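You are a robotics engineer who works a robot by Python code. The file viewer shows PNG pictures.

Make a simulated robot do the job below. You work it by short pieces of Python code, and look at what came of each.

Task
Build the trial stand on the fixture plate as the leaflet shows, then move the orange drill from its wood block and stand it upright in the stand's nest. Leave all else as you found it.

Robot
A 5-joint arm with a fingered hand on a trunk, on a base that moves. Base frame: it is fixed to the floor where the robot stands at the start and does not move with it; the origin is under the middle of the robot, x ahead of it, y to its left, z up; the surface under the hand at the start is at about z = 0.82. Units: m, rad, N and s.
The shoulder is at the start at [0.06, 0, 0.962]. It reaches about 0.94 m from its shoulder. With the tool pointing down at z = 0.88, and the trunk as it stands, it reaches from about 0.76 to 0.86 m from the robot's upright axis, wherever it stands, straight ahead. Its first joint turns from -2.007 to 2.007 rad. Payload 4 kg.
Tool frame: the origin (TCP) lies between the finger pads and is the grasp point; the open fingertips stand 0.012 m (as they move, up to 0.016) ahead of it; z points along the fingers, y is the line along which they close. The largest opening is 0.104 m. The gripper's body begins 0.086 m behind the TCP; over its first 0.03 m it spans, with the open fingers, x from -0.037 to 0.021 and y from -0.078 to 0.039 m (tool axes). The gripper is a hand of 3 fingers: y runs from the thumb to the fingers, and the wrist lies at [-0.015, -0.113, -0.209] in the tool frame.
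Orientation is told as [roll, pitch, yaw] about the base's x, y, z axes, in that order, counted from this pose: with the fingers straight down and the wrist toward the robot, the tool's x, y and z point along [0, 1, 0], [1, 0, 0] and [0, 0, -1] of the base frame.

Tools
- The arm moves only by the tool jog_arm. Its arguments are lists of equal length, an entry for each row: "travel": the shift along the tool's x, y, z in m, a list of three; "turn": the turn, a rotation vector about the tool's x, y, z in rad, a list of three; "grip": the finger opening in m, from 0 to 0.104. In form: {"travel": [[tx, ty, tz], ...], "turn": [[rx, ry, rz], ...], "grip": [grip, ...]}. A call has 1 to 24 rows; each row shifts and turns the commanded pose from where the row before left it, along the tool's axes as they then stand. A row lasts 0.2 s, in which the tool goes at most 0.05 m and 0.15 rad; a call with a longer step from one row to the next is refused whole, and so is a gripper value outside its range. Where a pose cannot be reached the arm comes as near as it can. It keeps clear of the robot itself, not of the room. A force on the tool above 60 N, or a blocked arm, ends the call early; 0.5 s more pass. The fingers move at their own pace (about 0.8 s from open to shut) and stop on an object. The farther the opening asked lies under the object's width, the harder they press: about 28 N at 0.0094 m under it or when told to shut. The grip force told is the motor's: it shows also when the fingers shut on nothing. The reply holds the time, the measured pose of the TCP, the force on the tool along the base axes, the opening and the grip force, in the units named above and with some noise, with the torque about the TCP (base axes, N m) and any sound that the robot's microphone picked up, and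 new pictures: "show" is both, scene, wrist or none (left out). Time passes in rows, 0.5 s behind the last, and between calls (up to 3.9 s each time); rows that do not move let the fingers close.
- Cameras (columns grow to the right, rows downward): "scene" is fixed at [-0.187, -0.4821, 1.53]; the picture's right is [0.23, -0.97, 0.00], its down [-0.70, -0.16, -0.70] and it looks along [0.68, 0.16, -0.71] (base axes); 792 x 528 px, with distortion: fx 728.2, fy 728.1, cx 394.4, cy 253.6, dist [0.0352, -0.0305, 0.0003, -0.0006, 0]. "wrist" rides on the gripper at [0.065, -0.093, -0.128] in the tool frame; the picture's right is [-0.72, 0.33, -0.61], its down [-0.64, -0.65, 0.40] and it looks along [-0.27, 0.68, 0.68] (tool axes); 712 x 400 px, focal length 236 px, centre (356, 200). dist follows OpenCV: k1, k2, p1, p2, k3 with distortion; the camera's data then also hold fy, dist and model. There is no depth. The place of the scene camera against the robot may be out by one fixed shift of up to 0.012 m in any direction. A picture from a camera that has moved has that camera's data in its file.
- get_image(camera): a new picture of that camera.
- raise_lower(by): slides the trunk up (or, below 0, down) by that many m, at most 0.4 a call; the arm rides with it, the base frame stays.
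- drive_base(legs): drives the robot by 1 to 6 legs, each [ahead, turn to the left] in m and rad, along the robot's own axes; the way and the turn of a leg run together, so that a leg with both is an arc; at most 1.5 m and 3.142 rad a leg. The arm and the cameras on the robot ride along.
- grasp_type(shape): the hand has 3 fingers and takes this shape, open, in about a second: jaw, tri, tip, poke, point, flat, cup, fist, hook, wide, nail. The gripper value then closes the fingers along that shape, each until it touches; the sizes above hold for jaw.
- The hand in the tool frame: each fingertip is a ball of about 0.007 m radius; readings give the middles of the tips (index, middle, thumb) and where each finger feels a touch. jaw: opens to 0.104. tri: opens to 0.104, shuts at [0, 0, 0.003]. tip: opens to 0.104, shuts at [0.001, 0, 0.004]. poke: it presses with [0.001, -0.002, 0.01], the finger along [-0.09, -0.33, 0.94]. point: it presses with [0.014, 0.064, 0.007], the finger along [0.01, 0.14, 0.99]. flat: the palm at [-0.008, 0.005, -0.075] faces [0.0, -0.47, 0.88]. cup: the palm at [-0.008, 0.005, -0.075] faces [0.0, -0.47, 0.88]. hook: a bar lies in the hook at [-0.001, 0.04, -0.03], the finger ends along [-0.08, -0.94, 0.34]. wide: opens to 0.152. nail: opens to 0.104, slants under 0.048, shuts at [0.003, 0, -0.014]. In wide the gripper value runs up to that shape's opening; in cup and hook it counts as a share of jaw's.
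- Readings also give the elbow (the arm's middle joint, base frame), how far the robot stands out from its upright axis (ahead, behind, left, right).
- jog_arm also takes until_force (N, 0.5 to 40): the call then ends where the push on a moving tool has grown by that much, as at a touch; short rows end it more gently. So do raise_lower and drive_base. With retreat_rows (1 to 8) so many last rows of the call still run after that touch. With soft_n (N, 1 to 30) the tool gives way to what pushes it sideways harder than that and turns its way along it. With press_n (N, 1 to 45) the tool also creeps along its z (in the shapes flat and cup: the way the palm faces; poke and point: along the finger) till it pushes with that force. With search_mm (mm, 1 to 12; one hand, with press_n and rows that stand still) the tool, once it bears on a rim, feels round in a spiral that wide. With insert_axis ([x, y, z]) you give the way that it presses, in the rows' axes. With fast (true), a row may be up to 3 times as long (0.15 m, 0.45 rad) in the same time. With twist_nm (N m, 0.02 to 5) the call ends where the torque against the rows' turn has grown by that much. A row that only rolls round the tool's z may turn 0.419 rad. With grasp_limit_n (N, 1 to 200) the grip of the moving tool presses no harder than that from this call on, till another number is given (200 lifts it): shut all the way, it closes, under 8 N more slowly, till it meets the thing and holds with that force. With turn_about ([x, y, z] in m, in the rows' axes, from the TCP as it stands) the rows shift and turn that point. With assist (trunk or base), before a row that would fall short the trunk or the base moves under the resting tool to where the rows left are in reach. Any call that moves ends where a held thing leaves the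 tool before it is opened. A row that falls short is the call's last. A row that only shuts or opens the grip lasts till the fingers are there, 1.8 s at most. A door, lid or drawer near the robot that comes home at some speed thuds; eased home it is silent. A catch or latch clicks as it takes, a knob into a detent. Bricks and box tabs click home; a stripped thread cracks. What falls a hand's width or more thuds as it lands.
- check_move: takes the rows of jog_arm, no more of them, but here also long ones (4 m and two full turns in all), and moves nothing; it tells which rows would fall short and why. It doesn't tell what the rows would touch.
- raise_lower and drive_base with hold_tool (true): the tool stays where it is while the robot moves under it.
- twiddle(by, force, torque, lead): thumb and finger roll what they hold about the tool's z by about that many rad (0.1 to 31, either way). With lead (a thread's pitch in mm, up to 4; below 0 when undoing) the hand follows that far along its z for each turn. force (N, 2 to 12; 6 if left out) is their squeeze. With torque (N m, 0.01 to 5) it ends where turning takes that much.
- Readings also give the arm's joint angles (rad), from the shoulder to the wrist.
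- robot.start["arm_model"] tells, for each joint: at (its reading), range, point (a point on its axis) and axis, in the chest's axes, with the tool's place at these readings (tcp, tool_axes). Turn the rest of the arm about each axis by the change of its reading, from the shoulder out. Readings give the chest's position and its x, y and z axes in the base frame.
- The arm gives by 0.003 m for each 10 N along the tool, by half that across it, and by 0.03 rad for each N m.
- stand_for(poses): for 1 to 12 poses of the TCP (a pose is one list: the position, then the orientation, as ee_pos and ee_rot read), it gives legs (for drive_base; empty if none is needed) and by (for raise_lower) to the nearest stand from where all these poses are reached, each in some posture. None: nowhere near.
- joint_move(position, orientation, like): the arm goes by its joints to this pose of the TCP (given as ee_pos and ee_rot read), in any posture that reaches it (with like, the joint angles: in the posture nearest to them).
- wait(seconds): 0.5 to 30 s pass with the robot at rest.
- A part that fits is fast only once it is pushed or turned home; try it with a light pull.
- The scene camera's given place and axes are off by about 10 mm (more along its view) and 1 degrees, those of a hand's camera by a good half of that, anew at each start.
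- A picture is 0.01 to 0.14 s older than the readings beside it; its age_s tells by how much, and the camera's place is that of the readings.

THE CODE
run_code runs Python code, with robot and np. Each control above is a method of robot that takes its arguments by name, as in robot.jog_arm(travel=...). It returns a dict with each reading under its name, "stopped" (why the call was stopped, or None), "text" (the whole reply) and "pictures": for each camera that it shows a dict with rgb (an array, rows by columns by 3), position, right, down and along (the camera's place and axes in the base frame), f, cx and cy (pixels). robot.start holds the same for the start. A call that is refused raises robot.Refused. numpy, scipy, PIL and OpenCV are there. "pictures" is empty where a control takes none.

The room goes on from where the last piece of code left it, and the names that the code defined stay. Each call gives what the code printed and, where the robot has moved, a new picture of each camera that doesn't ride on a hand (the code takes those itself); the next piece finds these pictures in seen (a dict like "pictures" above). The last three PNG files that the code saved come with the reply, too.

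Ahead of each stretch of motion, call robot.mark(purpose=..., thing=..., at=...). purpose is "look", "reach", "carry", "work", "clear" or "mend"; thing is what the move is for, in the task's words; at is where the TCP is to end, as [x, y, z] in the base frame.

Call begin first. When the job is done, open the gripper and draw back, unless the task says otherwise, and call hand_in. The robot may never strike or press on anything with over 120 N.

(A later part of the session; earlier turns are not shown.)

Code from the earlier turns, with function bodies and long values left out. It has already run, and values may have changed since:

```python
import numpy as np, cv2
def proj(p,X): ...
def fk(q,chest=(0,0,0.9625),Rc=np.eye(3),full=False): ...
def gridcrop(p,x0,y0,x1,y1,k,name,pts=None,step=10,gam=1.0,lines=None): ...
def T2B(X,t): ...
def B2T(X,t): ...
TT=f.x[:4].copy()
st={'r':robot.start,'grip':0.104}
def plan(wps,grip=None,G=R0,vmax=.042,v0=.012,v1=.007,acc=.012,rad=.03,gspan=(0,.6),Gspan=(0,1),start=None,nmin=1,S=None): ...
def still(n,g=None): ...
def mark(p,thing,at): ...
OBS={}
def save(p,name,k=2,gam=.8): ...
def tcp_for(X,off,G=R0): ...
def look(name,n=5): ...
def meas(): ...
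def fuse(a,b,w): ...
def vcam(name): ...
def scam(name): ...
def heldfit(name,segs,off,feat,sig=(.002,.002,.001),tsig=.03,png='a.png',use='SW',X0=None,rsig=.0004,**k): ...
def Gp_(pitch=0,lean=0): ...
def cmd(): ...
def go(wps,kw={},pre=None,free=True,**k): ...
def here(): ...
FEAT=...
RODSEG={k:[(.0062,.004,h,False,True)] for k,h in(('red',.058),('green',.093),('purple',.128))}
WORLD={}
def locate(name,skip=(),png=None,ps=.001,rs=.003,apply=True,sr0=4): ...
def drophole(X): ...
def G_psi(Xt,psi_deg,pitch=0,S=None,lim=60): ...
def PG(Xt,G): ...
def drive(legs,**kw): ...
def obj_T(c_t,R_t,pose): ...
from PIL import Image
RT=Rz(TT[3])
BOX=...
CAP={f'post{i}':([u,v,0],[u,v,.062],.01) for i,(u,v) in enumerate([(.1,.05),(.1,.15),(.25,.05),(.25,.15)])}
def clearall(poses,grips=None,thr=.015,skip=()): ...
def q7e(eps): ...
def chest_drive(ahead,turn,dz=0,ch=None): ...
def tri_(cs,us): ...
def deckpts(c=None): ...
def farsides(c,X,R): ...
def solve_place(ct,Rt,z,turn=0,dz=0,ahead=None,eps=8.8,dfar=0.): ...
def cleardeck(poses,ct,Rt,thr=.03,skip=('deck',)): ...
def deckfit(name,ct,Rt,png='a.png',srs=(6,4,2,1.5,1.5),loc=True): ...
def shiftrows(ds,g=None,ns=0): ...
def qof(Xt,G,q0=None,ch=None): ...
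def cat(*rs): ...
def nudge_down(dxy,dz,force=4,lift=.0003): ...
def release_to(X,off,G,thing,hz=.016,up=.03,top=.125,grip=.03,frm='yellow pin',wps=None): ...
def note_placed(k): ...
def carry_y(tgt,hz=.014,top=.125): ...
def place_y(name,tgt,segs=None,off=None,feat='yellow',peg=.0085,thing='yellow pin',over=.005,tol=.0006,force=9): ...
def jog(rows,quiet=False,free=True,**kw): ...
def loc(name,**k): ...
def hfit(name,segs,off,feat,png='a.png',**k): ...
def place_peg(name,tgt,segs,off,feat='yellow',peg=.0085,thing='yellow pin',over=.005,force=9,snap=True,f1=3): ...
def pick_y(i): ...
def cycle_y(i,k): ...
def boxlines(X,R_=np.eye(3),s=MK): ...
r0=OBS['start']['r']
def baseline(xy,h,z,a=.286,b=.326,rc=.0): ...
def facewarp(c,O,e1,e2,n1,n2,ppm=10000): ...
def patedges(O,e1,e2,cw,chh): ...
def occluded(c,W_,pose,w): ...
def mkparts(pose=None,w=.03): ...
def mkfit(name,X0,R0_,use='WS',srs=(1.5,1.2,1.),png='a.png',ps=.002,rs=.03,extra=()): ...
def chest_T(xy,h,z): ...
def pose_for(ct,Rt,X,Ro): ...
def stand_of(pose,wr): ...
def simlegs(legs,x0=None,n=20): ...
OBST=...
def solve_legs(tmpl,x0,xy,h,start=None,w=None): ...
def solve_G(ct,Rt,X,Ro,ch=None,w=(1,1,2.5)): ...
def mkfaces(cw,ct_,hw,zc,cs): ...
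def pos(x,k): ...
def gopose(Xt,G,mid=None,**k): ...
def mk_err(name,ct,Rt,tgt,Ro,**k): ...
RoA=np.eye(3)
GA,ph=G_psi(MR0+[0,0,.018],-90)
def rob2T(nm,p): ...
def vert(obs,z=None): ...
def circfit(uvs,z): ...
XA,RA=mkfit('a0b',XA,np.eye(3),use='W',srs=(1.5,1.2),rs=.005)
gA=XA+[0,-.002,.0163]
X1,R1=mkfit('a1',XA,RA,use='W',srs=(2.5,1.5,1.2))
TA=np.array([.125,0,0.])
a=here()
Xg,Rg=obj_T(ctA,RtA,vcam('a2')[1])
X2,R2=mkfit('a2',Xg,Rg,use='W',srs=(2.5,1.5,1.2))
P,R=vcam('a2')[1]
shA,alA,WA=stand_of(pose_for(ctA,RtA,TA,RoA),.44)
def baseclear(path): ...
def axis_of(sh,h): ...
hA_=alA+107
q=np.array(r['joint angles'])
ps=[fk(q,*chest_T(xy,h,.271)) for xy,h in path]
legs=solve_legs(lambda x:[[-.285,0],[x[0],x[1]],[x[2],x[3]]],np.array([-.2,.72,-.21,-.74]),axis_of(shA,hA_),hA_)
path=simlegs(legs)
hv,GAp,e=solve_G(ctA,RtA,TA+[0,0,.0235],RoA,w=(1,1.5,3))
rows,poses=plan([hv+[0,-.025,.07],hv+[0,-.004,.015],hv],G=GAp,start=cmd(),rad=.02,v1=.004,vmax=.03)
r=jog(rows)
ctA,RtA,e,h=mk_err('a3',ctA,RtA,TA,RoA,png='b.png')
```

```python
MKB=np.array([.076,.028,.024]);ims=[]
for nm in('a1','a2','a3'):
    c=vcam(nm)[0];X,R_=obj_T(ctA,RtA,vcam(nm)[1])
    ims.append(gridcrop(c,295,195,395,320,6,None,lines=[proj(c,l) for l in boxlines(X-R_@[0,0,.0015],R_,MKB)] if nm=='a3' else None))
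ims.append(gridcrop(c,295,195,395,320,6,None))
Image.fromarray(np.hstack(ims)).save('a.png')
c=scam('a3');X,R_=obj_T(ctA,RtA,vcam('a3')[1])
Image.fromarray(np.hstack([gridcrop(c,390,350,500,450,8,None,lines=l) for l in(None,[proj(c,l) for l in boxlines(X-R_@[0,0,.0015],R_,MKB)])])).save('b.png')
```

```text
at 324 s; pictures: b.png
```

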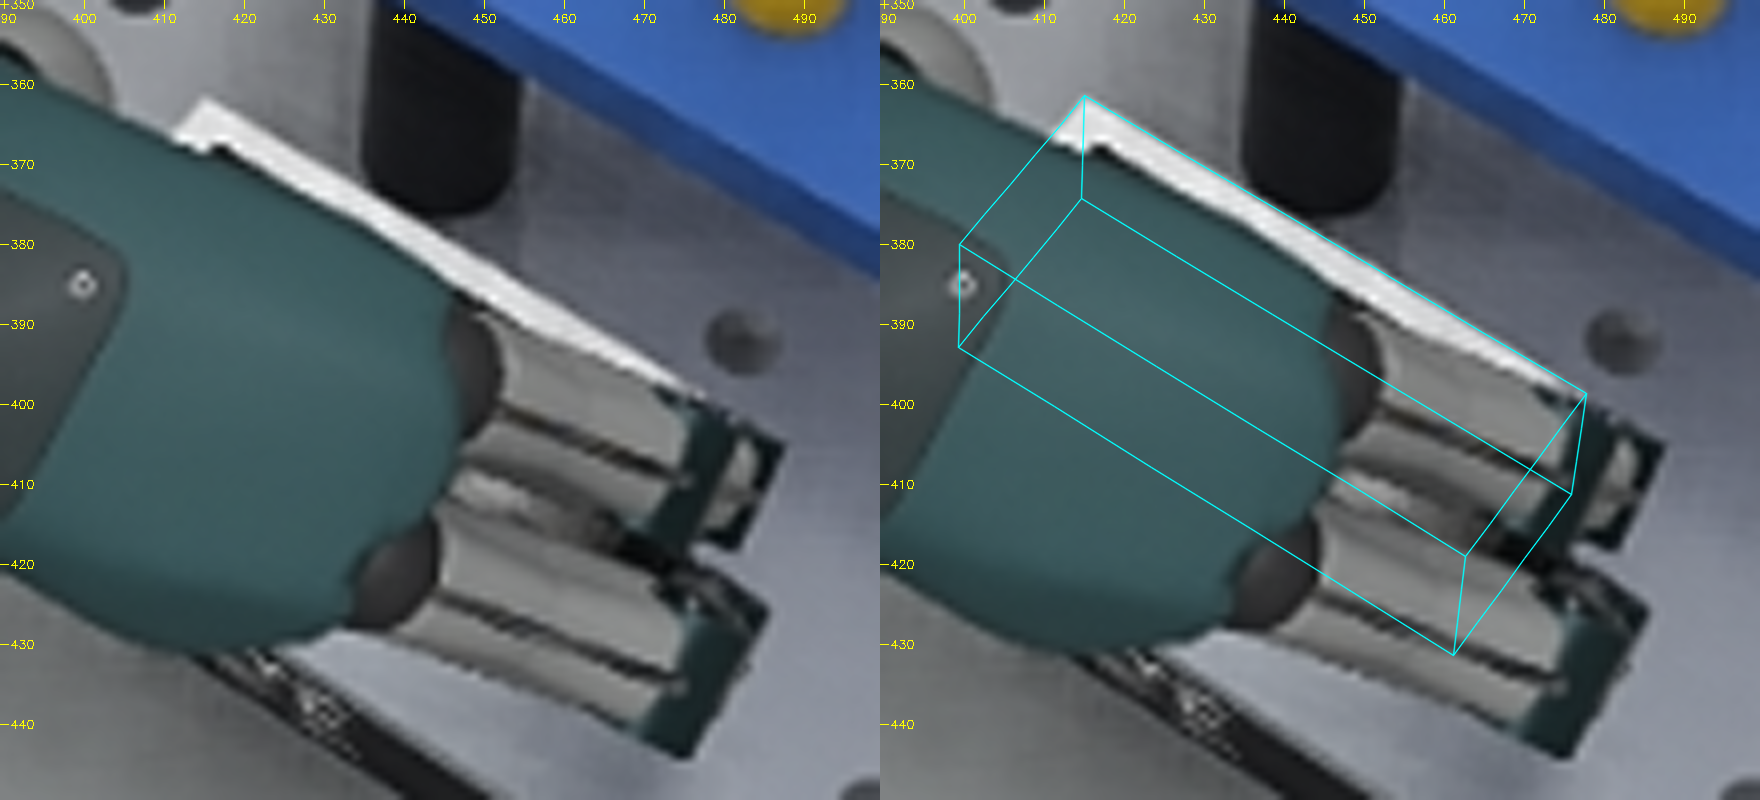

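View /workdir/runs/start0/a.png

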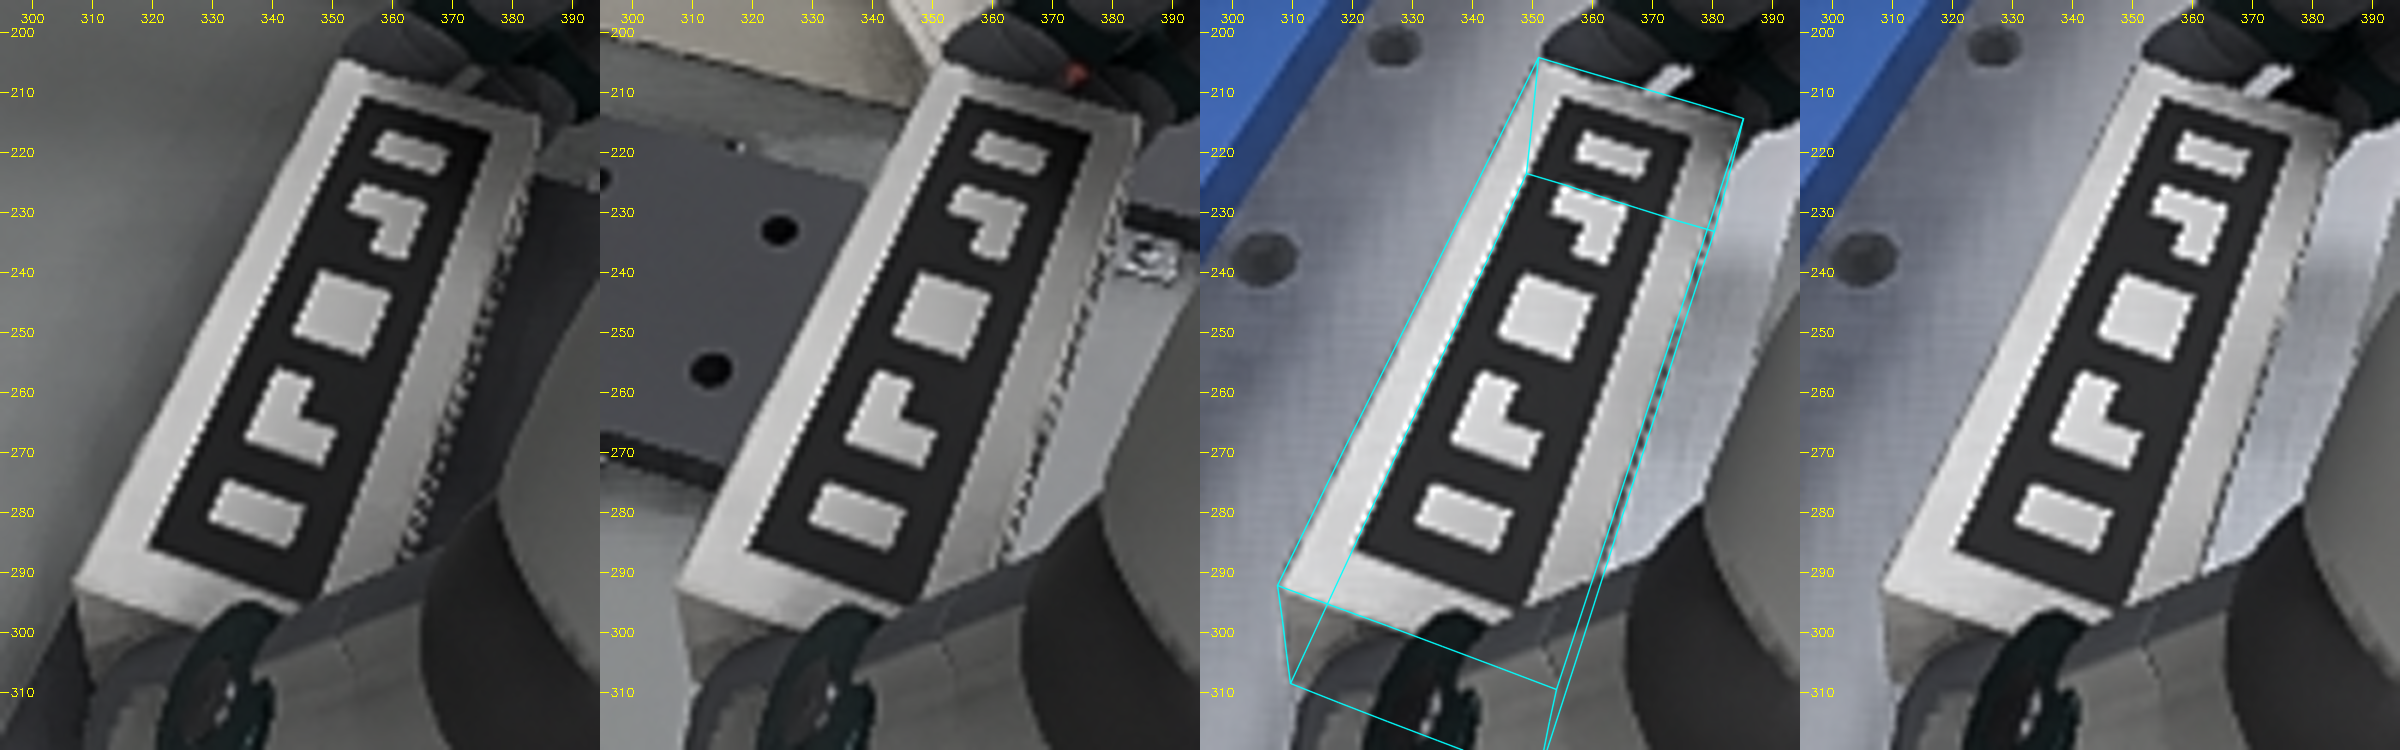

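```python
d=np.array([.0005,.0012]);mark('work','marker block',here()+[d[0],d[1],-h+.0015])
r=jog(shiftrows([[d[0],d[1],z] for z in(-.003,-.0065,-.009,-.012,-.015,-.018,-h+.004)]),free=False,until_force=4)
ctA,RtA,e,h=mk_err('a4',ctA,RtA,TA,RoA,apply=False)
if h<.008:
    r=jog(shiftrows([[0,0,z] for z in np.linspace(0,-h-.0035,4)[1:]]),free=False,until_force=10)
    ctA,RtA,e,h=mk_err('a5',ctA,RtA,TA,RoA,apply=False)
```

```text
t 325.7 stop stopped in row 6: the force on the tool changed by as much as was asked; the commanded pose now lies on the row's line, as far along as the tool got T [0.1243 0.     0.0293] tilt [ 0.655 -0.001] F [0.2, 0.0, 0.8] w 0.0705 13.1
    touch: [[0.0071, 0.0379, 0.0045], [-0.0093, 0.0374, 0.0034], [0.0001, -0.0376, 0.0023]]
    stopped in row 6: the force on the tool changed by as much as was asked; the commanded pose now lies on the row's line, as far along as the tool got
    meas-plan [-0.6  1.2  8.4] [-0.009 -0.007 -0.   ]
locate a4 dT mm [ 0.7 -0.4  0.3] rot [ 0.0006  0.0006 -0.0023] edges 193 / 212 holes 3 0.12 TCP [ 0.125  -0.0003  0.0296]
rigid [0.1245 0.0014 0.0138] rot [ 0.0408  0.0074 -0.0116] inl 151 / 151 sd [0.0003 0.0004 0.0003 0.0171 0.0042 0.0019]
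peg err mm [[-0.5, 2.1], [-0.5, 1.5]] base z [14.  13.6] deg [ 2.3  0.4 -0.7]
at 326 s; pictures: scene, a.png
```

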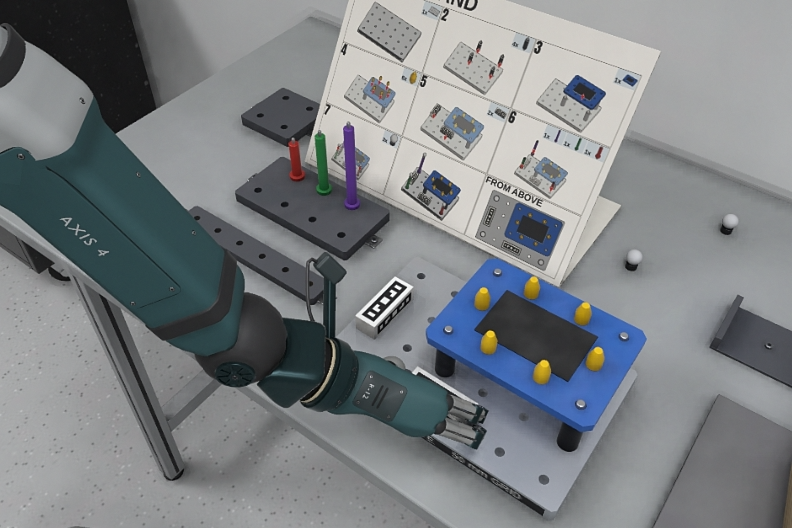

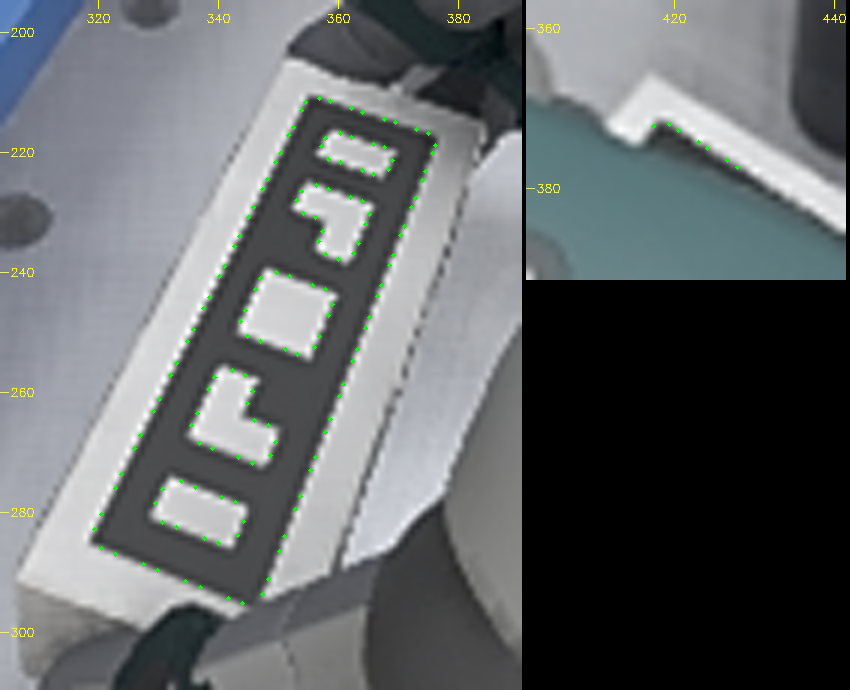

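```python
d=np.array([.0005,-.0019])
r=jog(shiftrows([[0,0,.001],[d[0],d[1],.0012]],ns=1),free=False)
ctA,RtA,e,h=mk_err('a5',ctA,RtA,TA,RoA,apply=False)
d=-e if np.linalg.norm(e)>.0005 else e*0;assert np.linalg.norm(e)<.0025
r=jog(shiftrows([[d[0],d[1],z] for z in(-.0003,-.002,-.005,-.008,-h+.004)]),free=False,until_force=4)
ctA,RtA,e,h=mk_err('a6',ctA,RtA,TA,RoA,apply=False)
if h<.008:
    r=jog(shiftrows([[0,0,z] for z in np.linspace(0,-h-.0035,4)[1:]]),free=False,until_force=10)
    ctA,RtA,e,h=mk_err('a7',ctA,RtA,TA,RoA,apply=False)
```

```text
t 326.6 stop None T [ 0.126  -0.002   0.0308] tilt [ 0.651 -0.   ] F [-0.2, 0.2, -0.4] w 0.0716 13.4
    touch: [[0.008, 0.0381, 0.0038], [-0.0092, 0.0376, 0.0042], [-0.0008, -0.0379, 0.0028]]
    meas-plan [ 1.2 -0.1  0.3] [0.002 0.003 0.   ]
locate a5 dT mm [-0.8  0.   0. ] rot [ 0.0006 -0.0007 -0.0012] edges 195 / 212 holes 3 0.09 TCP [ 0.1252 -0.002   0.0308]
rigid [ 0.1253 -0.0008  0.0141] rot [ 0.0339 -0.0054  0.0006] inl 145 / 145 sd [0.0004 0.0004 0.0004 0.0168 0.0056 0.0021]
peg err mm [[0.3, -0.4], [0.3, -0.4]] base z [14.  14.2] deg [ 1.9 -0.3  0. ]
t 328.0 stop None T [ 0.1248 -0.0014  0.0191] tilt [ 0.651 -0.   ] F [0.1, 1.1, -0.4] w 0.0714 12.4
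    touch: [[0.0076, 0.0387, 0.0034], [-0.0091, 0.0388, 0.0033], [-0.0006, -0.0385, 0.0023]]
    meas-plan [ 0.3  0.1 -1.3] [0.002 0.003 0.   ]
locate a6 dT mm [ 0.1 -0.3  0.4] rot [ 0.0012 -0.0009 -0.0016] edges 191 / 209 holes 3 0.11 TCP [ 0.1249 -0.0017  0.0195]
rigid [ 0.1248 -0.0004  0.0031] rot [ 0.0194  0.0012 -0.0065] inl 152 / 152 sd [0.0003 0.0004 0.0003 0.0162 0.0041 0.0019]
peg err mm [[-0.2, -0.1], [-0.2, -0.4]] base z [3.2 3.1] deg [ 1.1  0.1 -0.4]
t 328.9 stop None T [ 0.1253 -0.0001  0.0173] tilt [ 0.655 -0.006] F [-1.5, 1.3, 6.3] w 0.0713 12.9
    touch: [[0.0095, 0.0392, 0.0041], [-0.0091, 0.0378, 0.0049], [0.001, -0.0381, 0.0025]]
    meas-plan [0.9 1.3 3.6] [-0.005  0.002  0.001]
locate a7 dT mm [ 0.1 -1.3 -0.2] rot [ 0.0019 -0.0007 -0.002 ] edges 191 / 209 holes 3 0.09 TCP [ 0.1255 -0.0014  0.0171]
rigid [ 0.1252 -0.0001  0.0016] rot [-0.0019 -0.0001 -0.0117] inl 159 / 159 sd [0.0002 0.0004 0.0002 0.0152 0.0036 0.0018]
peg err mm [[0.2, 0.2], [0.2, -0.4]] base z [1.6 1.6] deg [-0.1 -0.  -0.7]
at 329 s; pictures: scene, a.png
```

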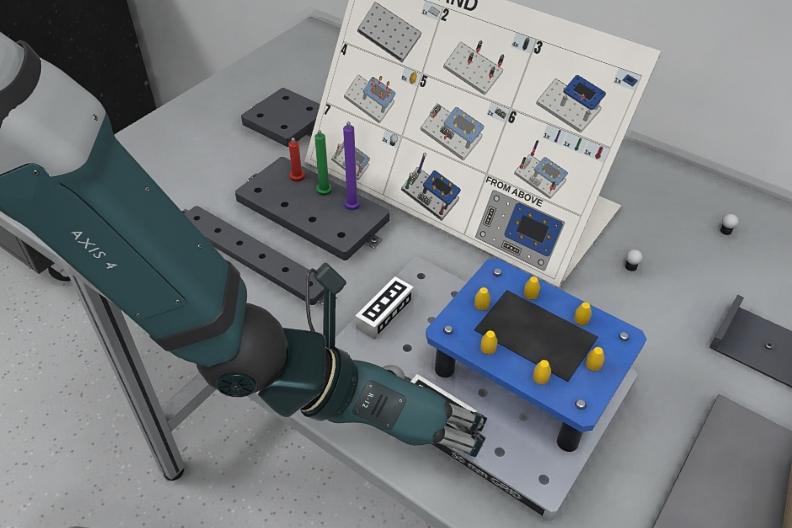

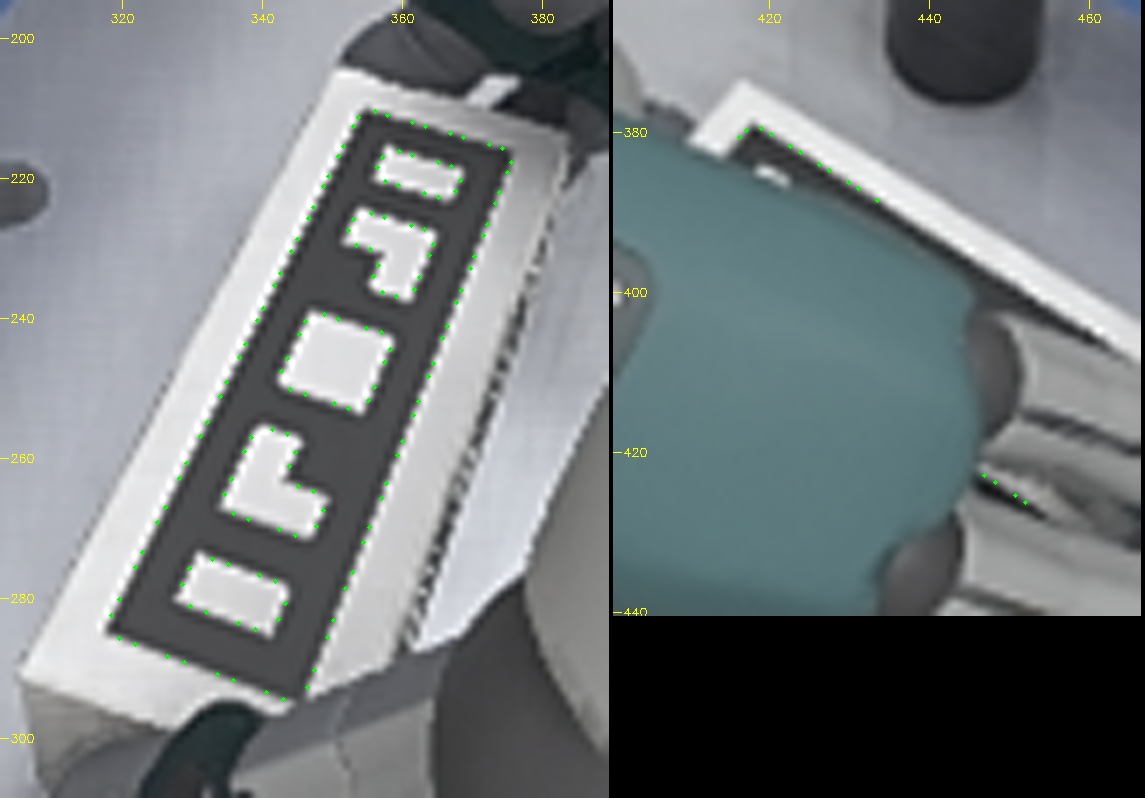

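```python
BOX['mA']=([.087,-.014,0],[.163,.014,.024])
for u in(.1,.15): drophole([u,0,0])
print({k:WORLD[k][0] for k in('red','green','purple')})
GR=Gp_(-.05,0)
def roff(h): return np.array([0,.0005,.003])+np.array([0,-np.sin(.05),np.cos(.05)])*0+GR.T@np.array([0,0,-h])
mark('clear','marker block',here()+[0,-.03,.08])
r=jog(cat(shiftrows([[0,-.0005,.002],[0,-.001,.0042]]),still(1,.092)),free=True);st['cmd']=(fuse(cmd(),meas(),.2)[0],cmd()[1]);a=here()
gP=tcp_for(WORLD['purple'][0],roff(.08),GR);print(gP);mark('reach','purple rod',gP)
rows,poses=plan([a+[0,-.02,.07],[-.02,.04,.165],gP+[0,0,.09],gP+[0,0,.04]],G=GR,grip=.03,start=cmd(),rad=.035,gspan=(.25,.7),Gspan=(.12,.8),v1=.006)
print(len(poses),clearall(poses,rows['grip'],.02))
r=jog(rows);loc('r0',png='b.png')
Xa,Ra=mkfit('r0',np.array([.125,0,.0015]),RoA,use='S',ps=.0004,rs=.01)
```

```text
{'red': array([-0.255,  0.208, -0.006]), 'green': array([-0.205,  0.208, -0.006]), 'purple': array([-0.155,  0.208, -0.006])}
t 330.1 stop None T [ 0.1242 -0.0018  0.0181] tilt [0.651 0.001] F [0.3, 1.1, 0.1] w 0.0935 0.1
    meas-plan [-0.5  1.   0.3] [0.004 0.004 0.002]
[-0.1552  0.2074  0.077 ]
22 {'i-plate': (19.8, 0), 'i-mA': (7.1, 0), 'm-plate': (9.3, 0), 'm-mA': (6.8, 0), 't-plate': (14.4, 0), 't-mA': (7.8, 0), 'i-purple': (9.2, 21), 'm-purple': (9.5, 21), 't-purple': (8.0, 21)}
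t 335.0 stop None T [-0.1557  0.2059  0.1155] tilt [ 0.002 -0.046] F [-0.1, -0.1, 1.5] w 0.0305 0.1
    meas-plan [-0.5 -1.8 -1.7] [ 0.004  0.002 -0.003]
locate r0 dT mm [ 0.3 -0.  -0.8] rot [-0.0011 -0.0002 -0.001 ] edges 172 / 289 holes 6 0.31 TCP [-0.1554  0.2058  0.1147]
rigid [ 0.1247 -0.0004  0.0015] rot [-0.0029 -0.0021 -0.0029] inl 288 / 288 sd [0.0002 0.0002 0.0004 0.0053 0.005  0.0031]
at 335 s; pictures: scene, b.png, a.png
```

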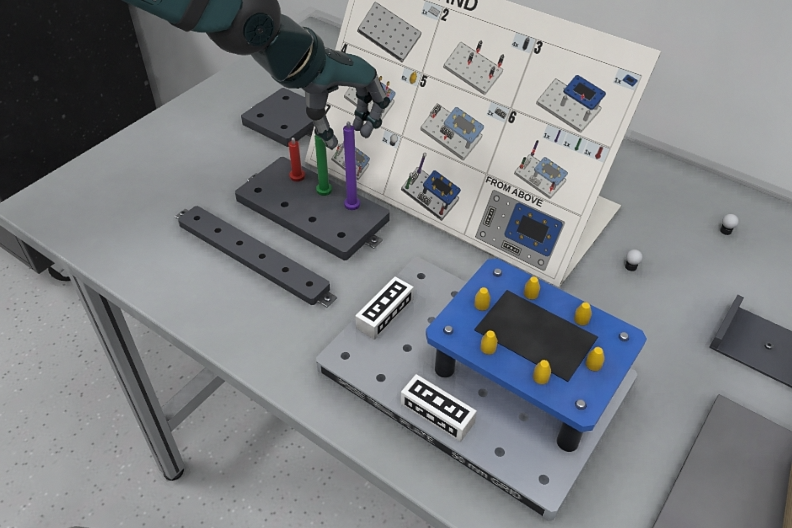

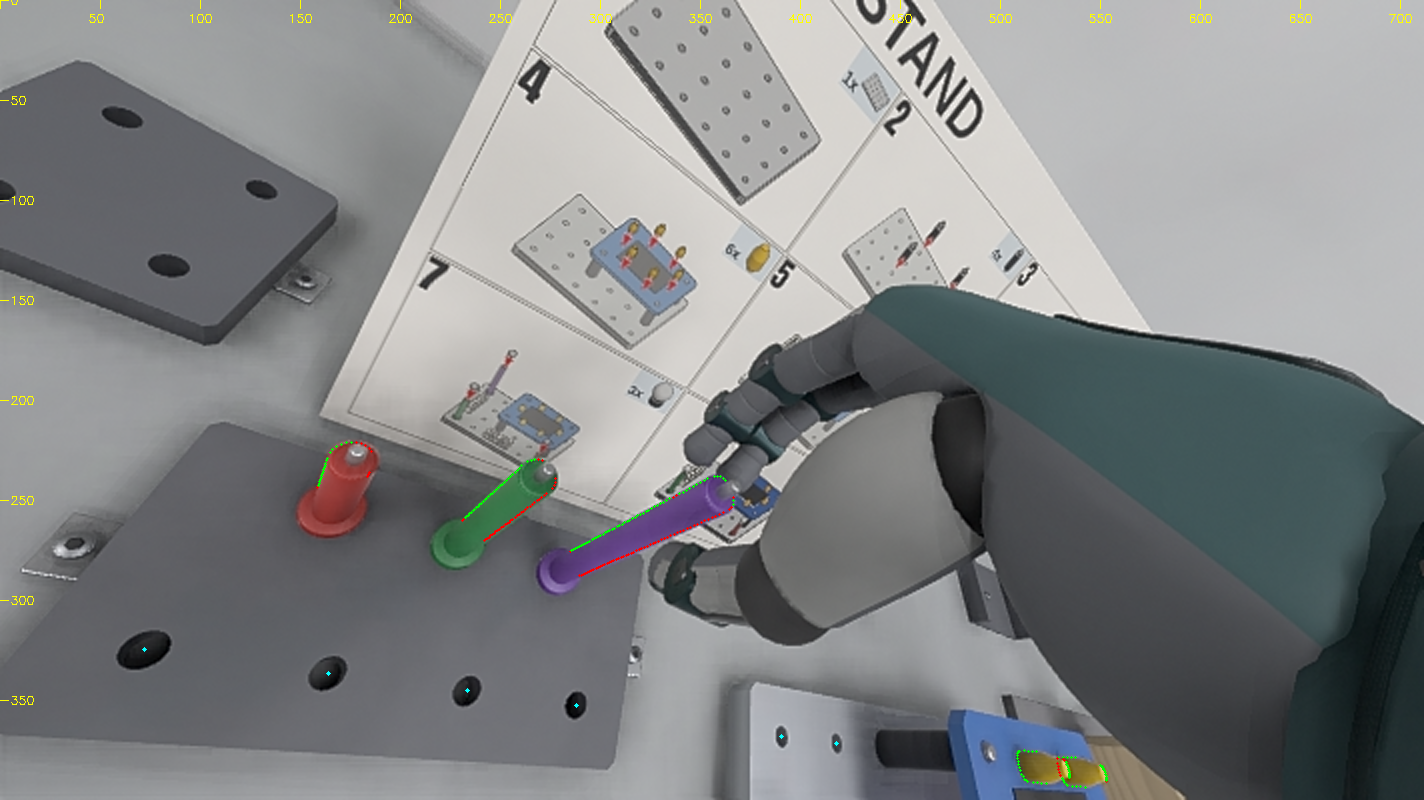

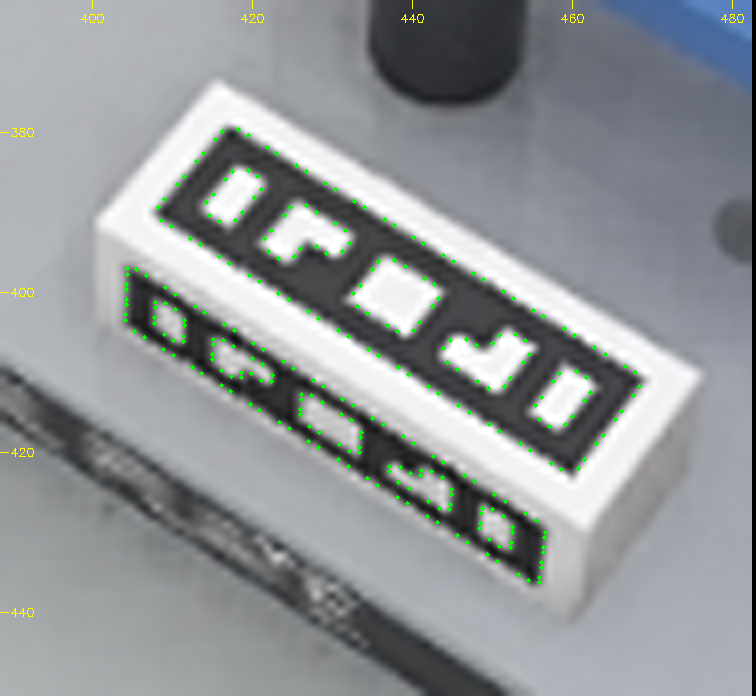

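```python
import inspect
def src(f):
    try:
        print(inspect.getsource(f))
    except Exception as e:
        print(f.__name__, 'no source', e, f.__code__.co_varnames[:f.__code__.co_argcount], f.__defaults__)
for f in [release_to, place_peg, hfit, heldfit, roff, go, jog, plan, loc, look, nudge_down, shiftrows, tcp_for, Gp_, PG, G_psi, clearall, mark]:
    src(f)
print(r0, gP, GR, RODSEG, FEAT.keys())
```

```text
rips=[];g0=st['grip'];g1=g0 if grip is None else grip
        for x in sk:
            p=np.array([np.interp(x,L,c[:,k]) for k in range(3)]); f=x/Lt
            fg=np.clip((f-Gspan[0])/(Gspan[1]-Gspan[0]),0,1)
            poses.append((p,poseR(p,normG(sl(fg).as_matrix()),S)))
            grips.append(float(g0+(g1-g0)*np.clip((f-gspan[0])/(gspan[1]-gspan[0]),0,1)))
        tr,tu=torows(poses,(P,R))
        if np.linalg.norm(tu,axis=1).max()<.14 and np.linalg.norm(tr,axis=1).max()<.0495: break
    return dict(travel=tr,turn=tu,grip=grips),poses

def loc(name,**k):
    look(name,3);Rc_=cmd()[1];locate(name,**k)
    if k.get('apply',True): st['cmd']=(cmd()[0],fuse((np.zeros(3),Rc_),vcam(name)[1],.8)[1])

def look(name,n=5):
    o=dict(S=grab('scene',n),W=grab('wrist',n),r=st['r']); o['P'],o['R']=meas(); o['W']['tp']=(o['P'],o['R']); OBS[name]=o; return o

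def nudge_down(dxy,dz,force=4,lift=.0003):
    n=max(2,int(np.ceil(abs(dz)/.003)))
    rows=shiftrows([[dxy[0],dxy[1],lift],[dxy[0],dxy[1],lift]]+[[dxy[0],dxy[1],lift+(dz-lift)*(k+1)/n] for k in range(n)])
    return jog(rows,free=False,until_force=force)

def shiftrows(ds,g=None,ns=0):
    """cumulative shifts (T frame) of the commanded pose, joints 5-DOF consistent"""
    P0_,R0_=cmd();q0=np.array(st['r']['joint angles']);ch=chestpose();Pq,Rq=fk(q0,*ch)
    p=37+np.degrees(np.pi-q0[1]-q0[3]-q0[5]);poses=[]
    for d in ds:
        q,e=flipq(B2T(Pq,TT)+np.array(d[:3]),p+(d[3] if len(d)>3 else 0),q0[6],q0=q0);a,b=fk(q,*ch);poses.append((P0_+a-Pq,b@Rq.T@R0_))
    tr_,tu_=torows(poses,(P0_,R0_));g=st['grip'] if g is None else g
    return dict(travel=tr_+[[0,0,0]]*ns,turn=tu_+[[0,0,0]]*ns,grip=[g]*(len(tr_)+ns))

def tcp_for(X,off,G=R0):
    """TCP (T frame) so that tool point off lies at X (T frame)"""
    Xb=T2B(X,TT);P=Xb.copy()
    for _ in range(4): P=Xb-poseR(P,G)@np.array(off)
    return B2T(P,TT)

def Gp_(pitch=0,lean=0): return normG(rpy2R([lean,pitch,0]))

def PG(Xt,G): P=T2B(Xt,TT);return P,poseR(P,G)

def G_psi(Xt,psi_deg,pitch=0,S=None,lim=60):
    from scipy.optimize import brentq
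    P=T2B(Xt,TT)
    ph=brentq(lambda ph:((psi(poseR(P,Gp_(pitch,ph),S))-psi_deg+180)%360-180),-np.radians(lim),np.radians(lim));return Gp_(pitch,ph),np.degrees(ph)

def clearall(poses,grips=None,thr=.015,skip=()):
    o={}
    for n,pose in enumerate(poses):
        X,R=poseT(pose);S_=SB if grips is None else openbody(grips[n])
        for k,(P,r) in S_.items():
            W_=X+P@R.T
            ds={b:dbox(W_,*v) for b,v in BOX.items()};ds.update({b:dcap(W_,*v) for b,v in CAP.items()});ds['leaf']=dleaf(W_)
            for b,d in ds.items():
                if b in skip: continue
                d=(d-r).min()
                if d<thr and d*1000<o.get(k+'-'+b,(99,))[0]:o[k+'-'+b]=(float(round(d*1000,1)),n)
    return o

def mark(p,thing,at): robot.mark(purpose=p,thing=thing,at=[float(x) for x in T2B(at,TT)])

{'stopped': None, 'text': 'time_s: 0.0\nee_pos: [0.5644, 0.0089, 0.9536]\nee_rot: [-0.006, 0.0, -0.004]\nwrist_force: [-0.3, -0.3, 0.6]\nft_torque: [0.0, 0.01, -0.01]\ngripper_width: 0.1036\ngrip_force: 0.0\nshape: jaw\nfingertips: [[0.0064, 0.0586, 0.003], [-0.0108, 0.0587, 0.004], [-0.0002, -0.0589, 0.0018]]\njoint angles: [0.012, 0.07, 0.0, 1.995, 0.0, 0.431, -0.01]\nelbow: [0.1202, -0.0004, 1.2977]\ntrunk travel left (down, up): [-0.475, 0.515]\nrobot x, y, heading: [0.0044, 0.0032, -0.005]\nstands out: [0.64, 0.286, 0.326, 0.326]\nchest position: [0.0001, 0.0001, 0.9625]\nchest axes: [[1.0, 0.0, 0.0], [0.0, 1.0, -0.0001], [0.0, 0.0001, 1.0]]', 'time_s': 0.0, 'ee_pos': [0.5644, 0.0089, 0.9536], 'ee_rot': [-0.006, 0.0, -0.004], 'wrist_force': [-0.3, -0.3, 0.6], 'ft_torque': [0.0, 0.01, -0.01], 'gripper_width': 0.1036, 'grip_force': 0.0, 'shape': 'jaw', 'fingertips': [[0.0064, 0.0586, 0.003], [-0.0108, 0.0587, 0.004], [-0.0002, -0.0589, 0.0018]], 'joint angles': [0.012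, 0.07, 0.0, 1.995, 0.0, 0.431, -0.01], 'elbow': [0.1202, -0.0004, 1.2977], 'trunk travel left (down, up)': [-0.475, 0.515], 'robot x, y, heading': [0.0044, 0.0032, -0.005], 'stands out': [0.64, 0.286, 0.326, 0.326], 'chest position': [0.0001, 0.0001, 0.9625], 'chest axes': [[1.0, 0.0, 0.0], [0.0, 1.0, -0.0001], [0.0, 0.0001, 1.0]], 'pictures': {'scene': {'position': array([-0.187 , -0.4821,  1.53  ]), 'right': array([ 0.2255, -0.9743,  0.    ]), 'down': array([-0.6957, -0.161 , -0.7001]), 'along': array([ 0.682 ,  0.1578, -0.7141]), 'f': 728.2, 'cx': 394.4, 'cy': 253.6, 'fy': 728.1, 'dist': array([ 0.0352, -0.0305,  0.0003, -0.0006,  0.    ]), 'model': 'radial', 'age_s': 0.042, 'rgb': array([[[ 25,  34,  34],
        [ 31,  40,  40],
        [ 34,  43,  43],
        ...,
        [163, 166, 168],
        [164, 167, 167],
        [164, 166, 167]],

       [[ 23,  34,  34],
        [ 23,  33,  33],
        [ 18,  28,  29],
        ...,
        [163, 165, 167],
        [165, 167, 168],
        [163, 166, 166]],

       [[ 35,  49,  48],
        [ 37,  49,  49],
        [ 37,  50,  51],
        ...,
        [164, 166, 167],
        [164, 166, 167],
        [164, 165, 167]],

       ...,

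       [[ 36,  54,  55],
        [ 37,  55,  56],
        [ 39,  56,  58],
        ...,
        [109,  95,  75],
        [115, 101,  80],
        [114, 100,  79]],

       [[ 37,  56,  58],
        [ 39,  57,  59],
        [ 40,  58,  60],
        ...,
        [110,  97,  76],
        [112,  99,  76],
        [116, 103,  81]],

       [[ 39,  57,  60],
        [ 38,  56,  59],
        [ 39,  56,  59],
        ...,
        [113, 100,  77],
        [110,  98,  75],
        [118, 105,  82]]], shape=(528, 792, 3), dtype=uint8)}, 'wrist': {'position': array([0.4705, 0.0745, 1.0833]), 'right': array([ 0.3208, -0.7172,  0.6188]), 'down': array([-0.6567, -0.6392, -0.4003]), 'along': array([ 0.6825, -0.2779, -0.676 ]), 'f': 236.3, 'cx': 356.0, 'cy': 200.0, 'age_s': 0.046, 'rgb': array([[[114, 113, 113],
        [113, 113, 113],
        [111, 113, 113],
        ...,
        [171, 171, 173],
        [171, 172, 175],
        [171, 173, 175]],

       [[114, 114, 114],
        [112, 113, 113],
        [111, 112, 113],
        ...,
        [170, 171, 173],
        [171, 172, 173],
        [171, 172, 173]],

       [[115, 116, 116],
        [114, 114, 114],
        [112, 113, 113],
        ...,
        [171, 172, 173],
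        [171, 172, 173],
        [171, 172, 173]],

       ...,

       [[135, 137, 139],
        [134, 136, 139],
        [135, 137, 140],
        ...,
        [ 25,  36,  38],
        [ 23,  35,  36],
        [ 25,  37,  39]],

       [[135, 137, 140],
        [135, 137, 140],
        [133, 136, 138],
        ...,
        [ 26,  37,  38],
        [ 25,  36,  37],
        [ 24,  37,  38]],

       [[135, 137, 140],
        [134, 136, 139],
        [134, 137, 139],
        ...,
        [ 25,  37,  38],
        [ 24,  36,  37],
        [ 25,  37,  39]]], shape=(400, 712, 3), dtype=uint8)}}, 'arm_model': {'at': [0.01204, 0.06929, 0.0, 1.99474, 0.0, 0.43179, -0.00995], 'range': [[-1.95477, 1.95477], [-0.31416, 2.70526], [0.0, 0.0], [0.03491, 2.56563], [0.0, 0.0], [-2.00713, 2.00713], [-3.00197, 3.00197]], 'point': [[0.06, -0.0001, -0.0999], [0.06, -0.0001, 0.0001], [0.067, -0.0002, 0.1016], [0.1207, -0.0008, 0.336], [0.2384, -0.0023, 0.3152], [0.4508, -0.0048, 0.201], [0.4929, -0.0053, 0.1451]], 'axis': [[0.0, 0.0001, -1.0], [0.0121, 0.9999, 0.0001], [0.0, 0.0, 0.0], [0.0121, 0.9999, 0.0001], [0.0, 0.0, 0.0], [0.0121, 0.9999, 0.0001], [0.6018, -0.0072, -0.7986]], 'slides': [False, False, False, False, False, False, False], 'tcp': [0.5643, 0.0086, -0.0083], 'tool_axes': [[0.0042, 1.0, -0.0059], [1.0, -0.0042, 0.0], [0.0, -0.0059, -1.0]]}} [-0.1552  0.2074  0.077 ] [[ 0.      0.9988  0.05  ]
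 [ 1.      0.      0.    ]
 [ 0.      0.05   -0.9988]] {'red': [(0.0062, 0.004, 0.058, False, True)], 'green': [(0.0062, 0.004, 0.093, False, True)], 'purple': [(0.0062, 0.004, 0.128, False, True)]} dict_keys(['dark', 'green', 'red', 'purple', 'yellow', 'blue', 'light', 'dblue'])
at 335 s; pictures: none, as the robot has not moved
```

```python
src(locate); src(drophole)
print('WORLD',[(w if not isinstance(w,dict) else w) for w in (WORLD.items() if isinstance(WORLD,dict) else WORLD)])
print('CAP',CAP); print('BOX',BOX)
print(st['r']['text'])
look('ro0',3); save(OBS['ro0']['W'],'w.png'); save(OBS['ro0']['S'],'s.png')
```

```text
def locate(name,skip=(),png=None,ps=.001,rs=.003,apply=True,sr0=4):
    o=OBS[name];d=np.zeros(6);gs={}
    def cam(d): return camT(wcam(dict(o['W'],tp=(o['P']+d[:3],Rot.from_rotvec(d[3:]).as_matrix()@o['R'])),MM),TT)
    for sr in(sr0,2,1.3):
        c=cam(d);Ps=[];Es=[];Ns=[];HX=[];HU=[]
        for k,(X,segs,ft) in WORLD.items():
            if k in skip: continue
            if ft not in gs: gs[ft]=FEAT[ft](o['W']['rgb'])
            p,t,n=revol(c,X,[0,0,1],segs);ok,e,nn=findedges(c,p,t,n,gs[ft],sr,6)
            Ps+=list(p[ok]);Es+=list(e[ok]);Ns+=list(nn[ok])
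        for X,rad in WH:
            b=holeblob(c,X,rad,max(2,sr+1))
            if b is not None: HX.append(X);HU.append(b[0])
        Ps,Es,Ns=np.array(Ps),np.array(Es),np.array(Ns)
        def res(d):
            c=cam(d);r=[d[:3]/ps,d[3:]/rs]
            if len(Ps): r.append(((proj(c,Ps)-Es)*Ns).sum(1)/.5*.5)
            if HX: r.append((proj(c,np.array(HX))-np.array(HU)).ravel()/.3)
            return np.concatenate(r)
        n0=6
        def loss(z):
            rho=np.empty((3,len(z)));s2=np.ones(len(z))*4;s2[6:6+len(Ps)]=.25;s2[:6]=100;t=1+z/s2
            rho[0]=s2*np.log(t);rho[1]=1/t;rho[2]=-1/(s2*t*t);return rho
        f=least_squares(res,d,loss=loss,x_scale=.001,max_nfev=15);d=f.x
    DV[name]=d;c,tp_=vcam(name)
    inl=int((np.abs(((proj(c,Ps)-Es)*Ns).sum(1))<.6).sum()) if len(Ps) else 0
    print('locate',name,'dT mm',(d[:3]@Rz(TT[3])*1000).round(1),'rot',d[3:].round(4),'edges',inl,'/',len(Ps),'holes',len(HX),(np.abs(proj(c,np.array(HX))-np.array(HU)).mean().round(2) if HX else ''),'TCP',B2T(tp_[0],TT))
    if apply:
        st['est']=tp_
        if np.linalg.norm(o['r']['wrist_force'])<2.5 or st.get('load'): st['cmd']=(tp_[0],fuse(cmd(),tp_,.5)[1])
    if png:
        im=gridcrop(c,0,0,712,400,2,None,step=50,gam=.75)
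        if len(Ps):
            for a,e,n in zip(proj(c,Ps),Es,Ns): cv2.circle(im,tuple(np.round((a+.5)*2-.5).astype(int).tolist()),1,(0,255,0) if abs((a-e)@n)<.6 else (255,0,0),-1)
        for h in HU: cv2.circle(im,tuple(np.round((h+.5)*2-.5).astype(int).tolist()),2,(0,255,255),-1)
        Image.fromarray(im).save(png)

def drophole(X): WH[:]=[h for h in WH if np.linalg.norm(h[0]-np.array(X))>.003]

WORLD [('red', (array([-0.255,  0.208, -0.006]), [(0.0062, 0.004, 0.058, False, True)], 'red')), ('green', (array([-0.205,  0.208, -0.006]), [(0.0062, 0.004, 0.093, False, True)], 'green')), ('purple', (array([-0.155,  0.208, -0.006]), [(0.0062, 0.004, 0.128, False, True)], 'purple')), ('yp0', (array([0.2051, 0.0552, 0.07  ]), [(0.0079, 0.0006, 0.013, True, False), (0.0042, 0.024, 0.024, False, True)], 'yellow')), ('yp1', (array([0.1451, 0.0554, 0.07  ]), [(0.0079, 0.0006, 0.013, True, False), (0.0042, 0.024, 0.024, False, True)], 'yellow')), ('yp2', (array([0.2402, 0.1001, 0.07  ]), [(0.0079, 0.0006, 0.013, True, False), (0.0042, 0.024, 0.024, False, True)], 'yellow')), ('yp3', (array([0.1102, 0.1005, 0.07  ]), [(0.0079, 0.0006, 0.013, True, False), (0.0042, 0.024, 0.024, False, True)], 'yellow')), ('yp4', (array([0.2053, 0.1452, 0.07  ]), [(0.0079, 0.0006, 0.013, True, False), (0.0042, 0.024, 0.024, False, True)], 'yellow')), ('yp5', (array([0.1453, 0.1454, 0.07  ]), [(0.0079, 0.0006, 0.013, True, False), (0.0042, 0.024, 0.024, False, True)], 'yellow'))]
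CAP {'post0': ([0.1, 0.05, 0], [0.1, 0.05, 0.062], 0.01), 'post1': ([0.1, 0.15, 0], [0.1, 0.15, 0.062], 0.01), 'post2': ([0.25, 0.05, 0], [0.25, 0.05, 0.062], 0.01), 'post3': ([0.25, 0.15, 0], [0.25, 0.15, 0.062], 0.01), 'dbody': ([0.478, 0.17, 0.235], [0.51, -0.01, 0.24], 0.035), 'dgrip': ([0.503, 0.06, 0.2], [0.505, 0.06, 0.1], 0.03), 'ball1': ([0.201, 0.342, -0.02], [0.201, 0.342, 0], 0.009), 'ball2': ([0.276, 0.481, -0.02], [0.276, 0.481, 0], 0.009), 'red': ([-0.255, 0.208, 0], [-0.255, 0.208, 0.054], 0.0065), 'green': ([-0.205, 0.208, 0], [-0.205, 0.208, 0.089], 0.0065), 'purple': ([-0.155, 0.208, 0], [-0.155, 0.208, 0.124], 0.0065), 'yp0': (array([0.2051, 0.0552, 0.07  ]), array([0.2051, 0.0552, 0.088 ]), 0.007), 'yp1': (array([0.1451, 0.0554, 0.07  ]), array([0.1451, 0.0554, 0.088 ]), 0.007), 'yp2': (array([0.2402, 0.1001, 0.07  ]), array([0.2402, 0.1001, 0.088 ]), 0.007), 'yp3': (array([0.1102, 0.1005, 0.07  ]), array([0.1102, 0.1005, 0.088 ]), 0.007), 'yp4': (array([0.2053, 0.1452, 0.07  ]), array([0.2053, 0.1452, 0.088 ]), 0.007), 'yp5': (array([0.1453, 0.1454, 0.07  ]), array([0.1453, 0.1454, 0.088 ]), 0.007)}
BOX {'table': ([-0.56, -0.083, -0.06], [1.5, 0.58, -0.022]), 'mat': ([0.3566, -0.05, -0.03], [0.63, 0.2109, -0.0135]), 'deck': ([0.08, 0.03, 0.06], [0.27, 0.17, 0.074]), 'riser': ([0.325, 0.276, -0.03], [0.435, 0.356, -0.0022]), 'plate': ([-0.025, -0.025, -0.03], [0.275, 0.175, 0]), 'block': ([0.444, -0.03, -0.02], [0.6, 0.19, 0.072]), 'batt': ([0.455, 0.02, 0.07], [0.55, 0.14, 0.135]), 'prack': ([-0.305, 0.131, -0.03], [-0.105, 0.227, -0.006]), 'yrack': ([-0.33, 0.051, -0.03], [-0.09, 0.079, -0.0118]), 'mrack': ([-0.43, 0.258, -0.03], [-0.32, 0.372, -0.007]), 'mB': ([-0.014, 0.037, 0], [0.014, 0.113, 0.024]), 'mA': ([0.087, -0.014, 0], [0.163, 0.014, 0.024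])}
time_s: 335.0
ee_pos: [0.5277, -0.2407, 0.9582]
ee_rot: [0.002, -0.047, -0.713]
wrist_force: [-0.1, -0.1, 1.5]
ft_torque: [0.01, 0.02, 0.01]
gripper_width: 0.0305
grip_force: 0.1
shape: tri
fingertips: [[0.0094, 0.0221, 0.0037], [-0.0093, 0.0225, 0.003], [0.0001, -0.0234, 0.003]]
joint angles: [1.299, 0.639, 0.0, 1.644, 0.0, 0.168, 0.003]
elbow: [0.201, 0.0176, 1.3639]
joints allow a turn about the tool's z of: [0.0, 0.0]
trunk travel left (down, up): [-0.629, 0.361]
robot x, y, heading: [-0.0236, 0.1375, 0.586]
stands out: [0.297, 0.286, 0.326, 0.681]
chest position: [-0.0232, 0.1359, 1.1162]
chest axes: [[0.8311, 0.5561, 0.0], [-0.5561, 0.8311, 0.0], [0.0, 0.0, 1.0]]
at 335 s; pictures: w.png, s.png
```

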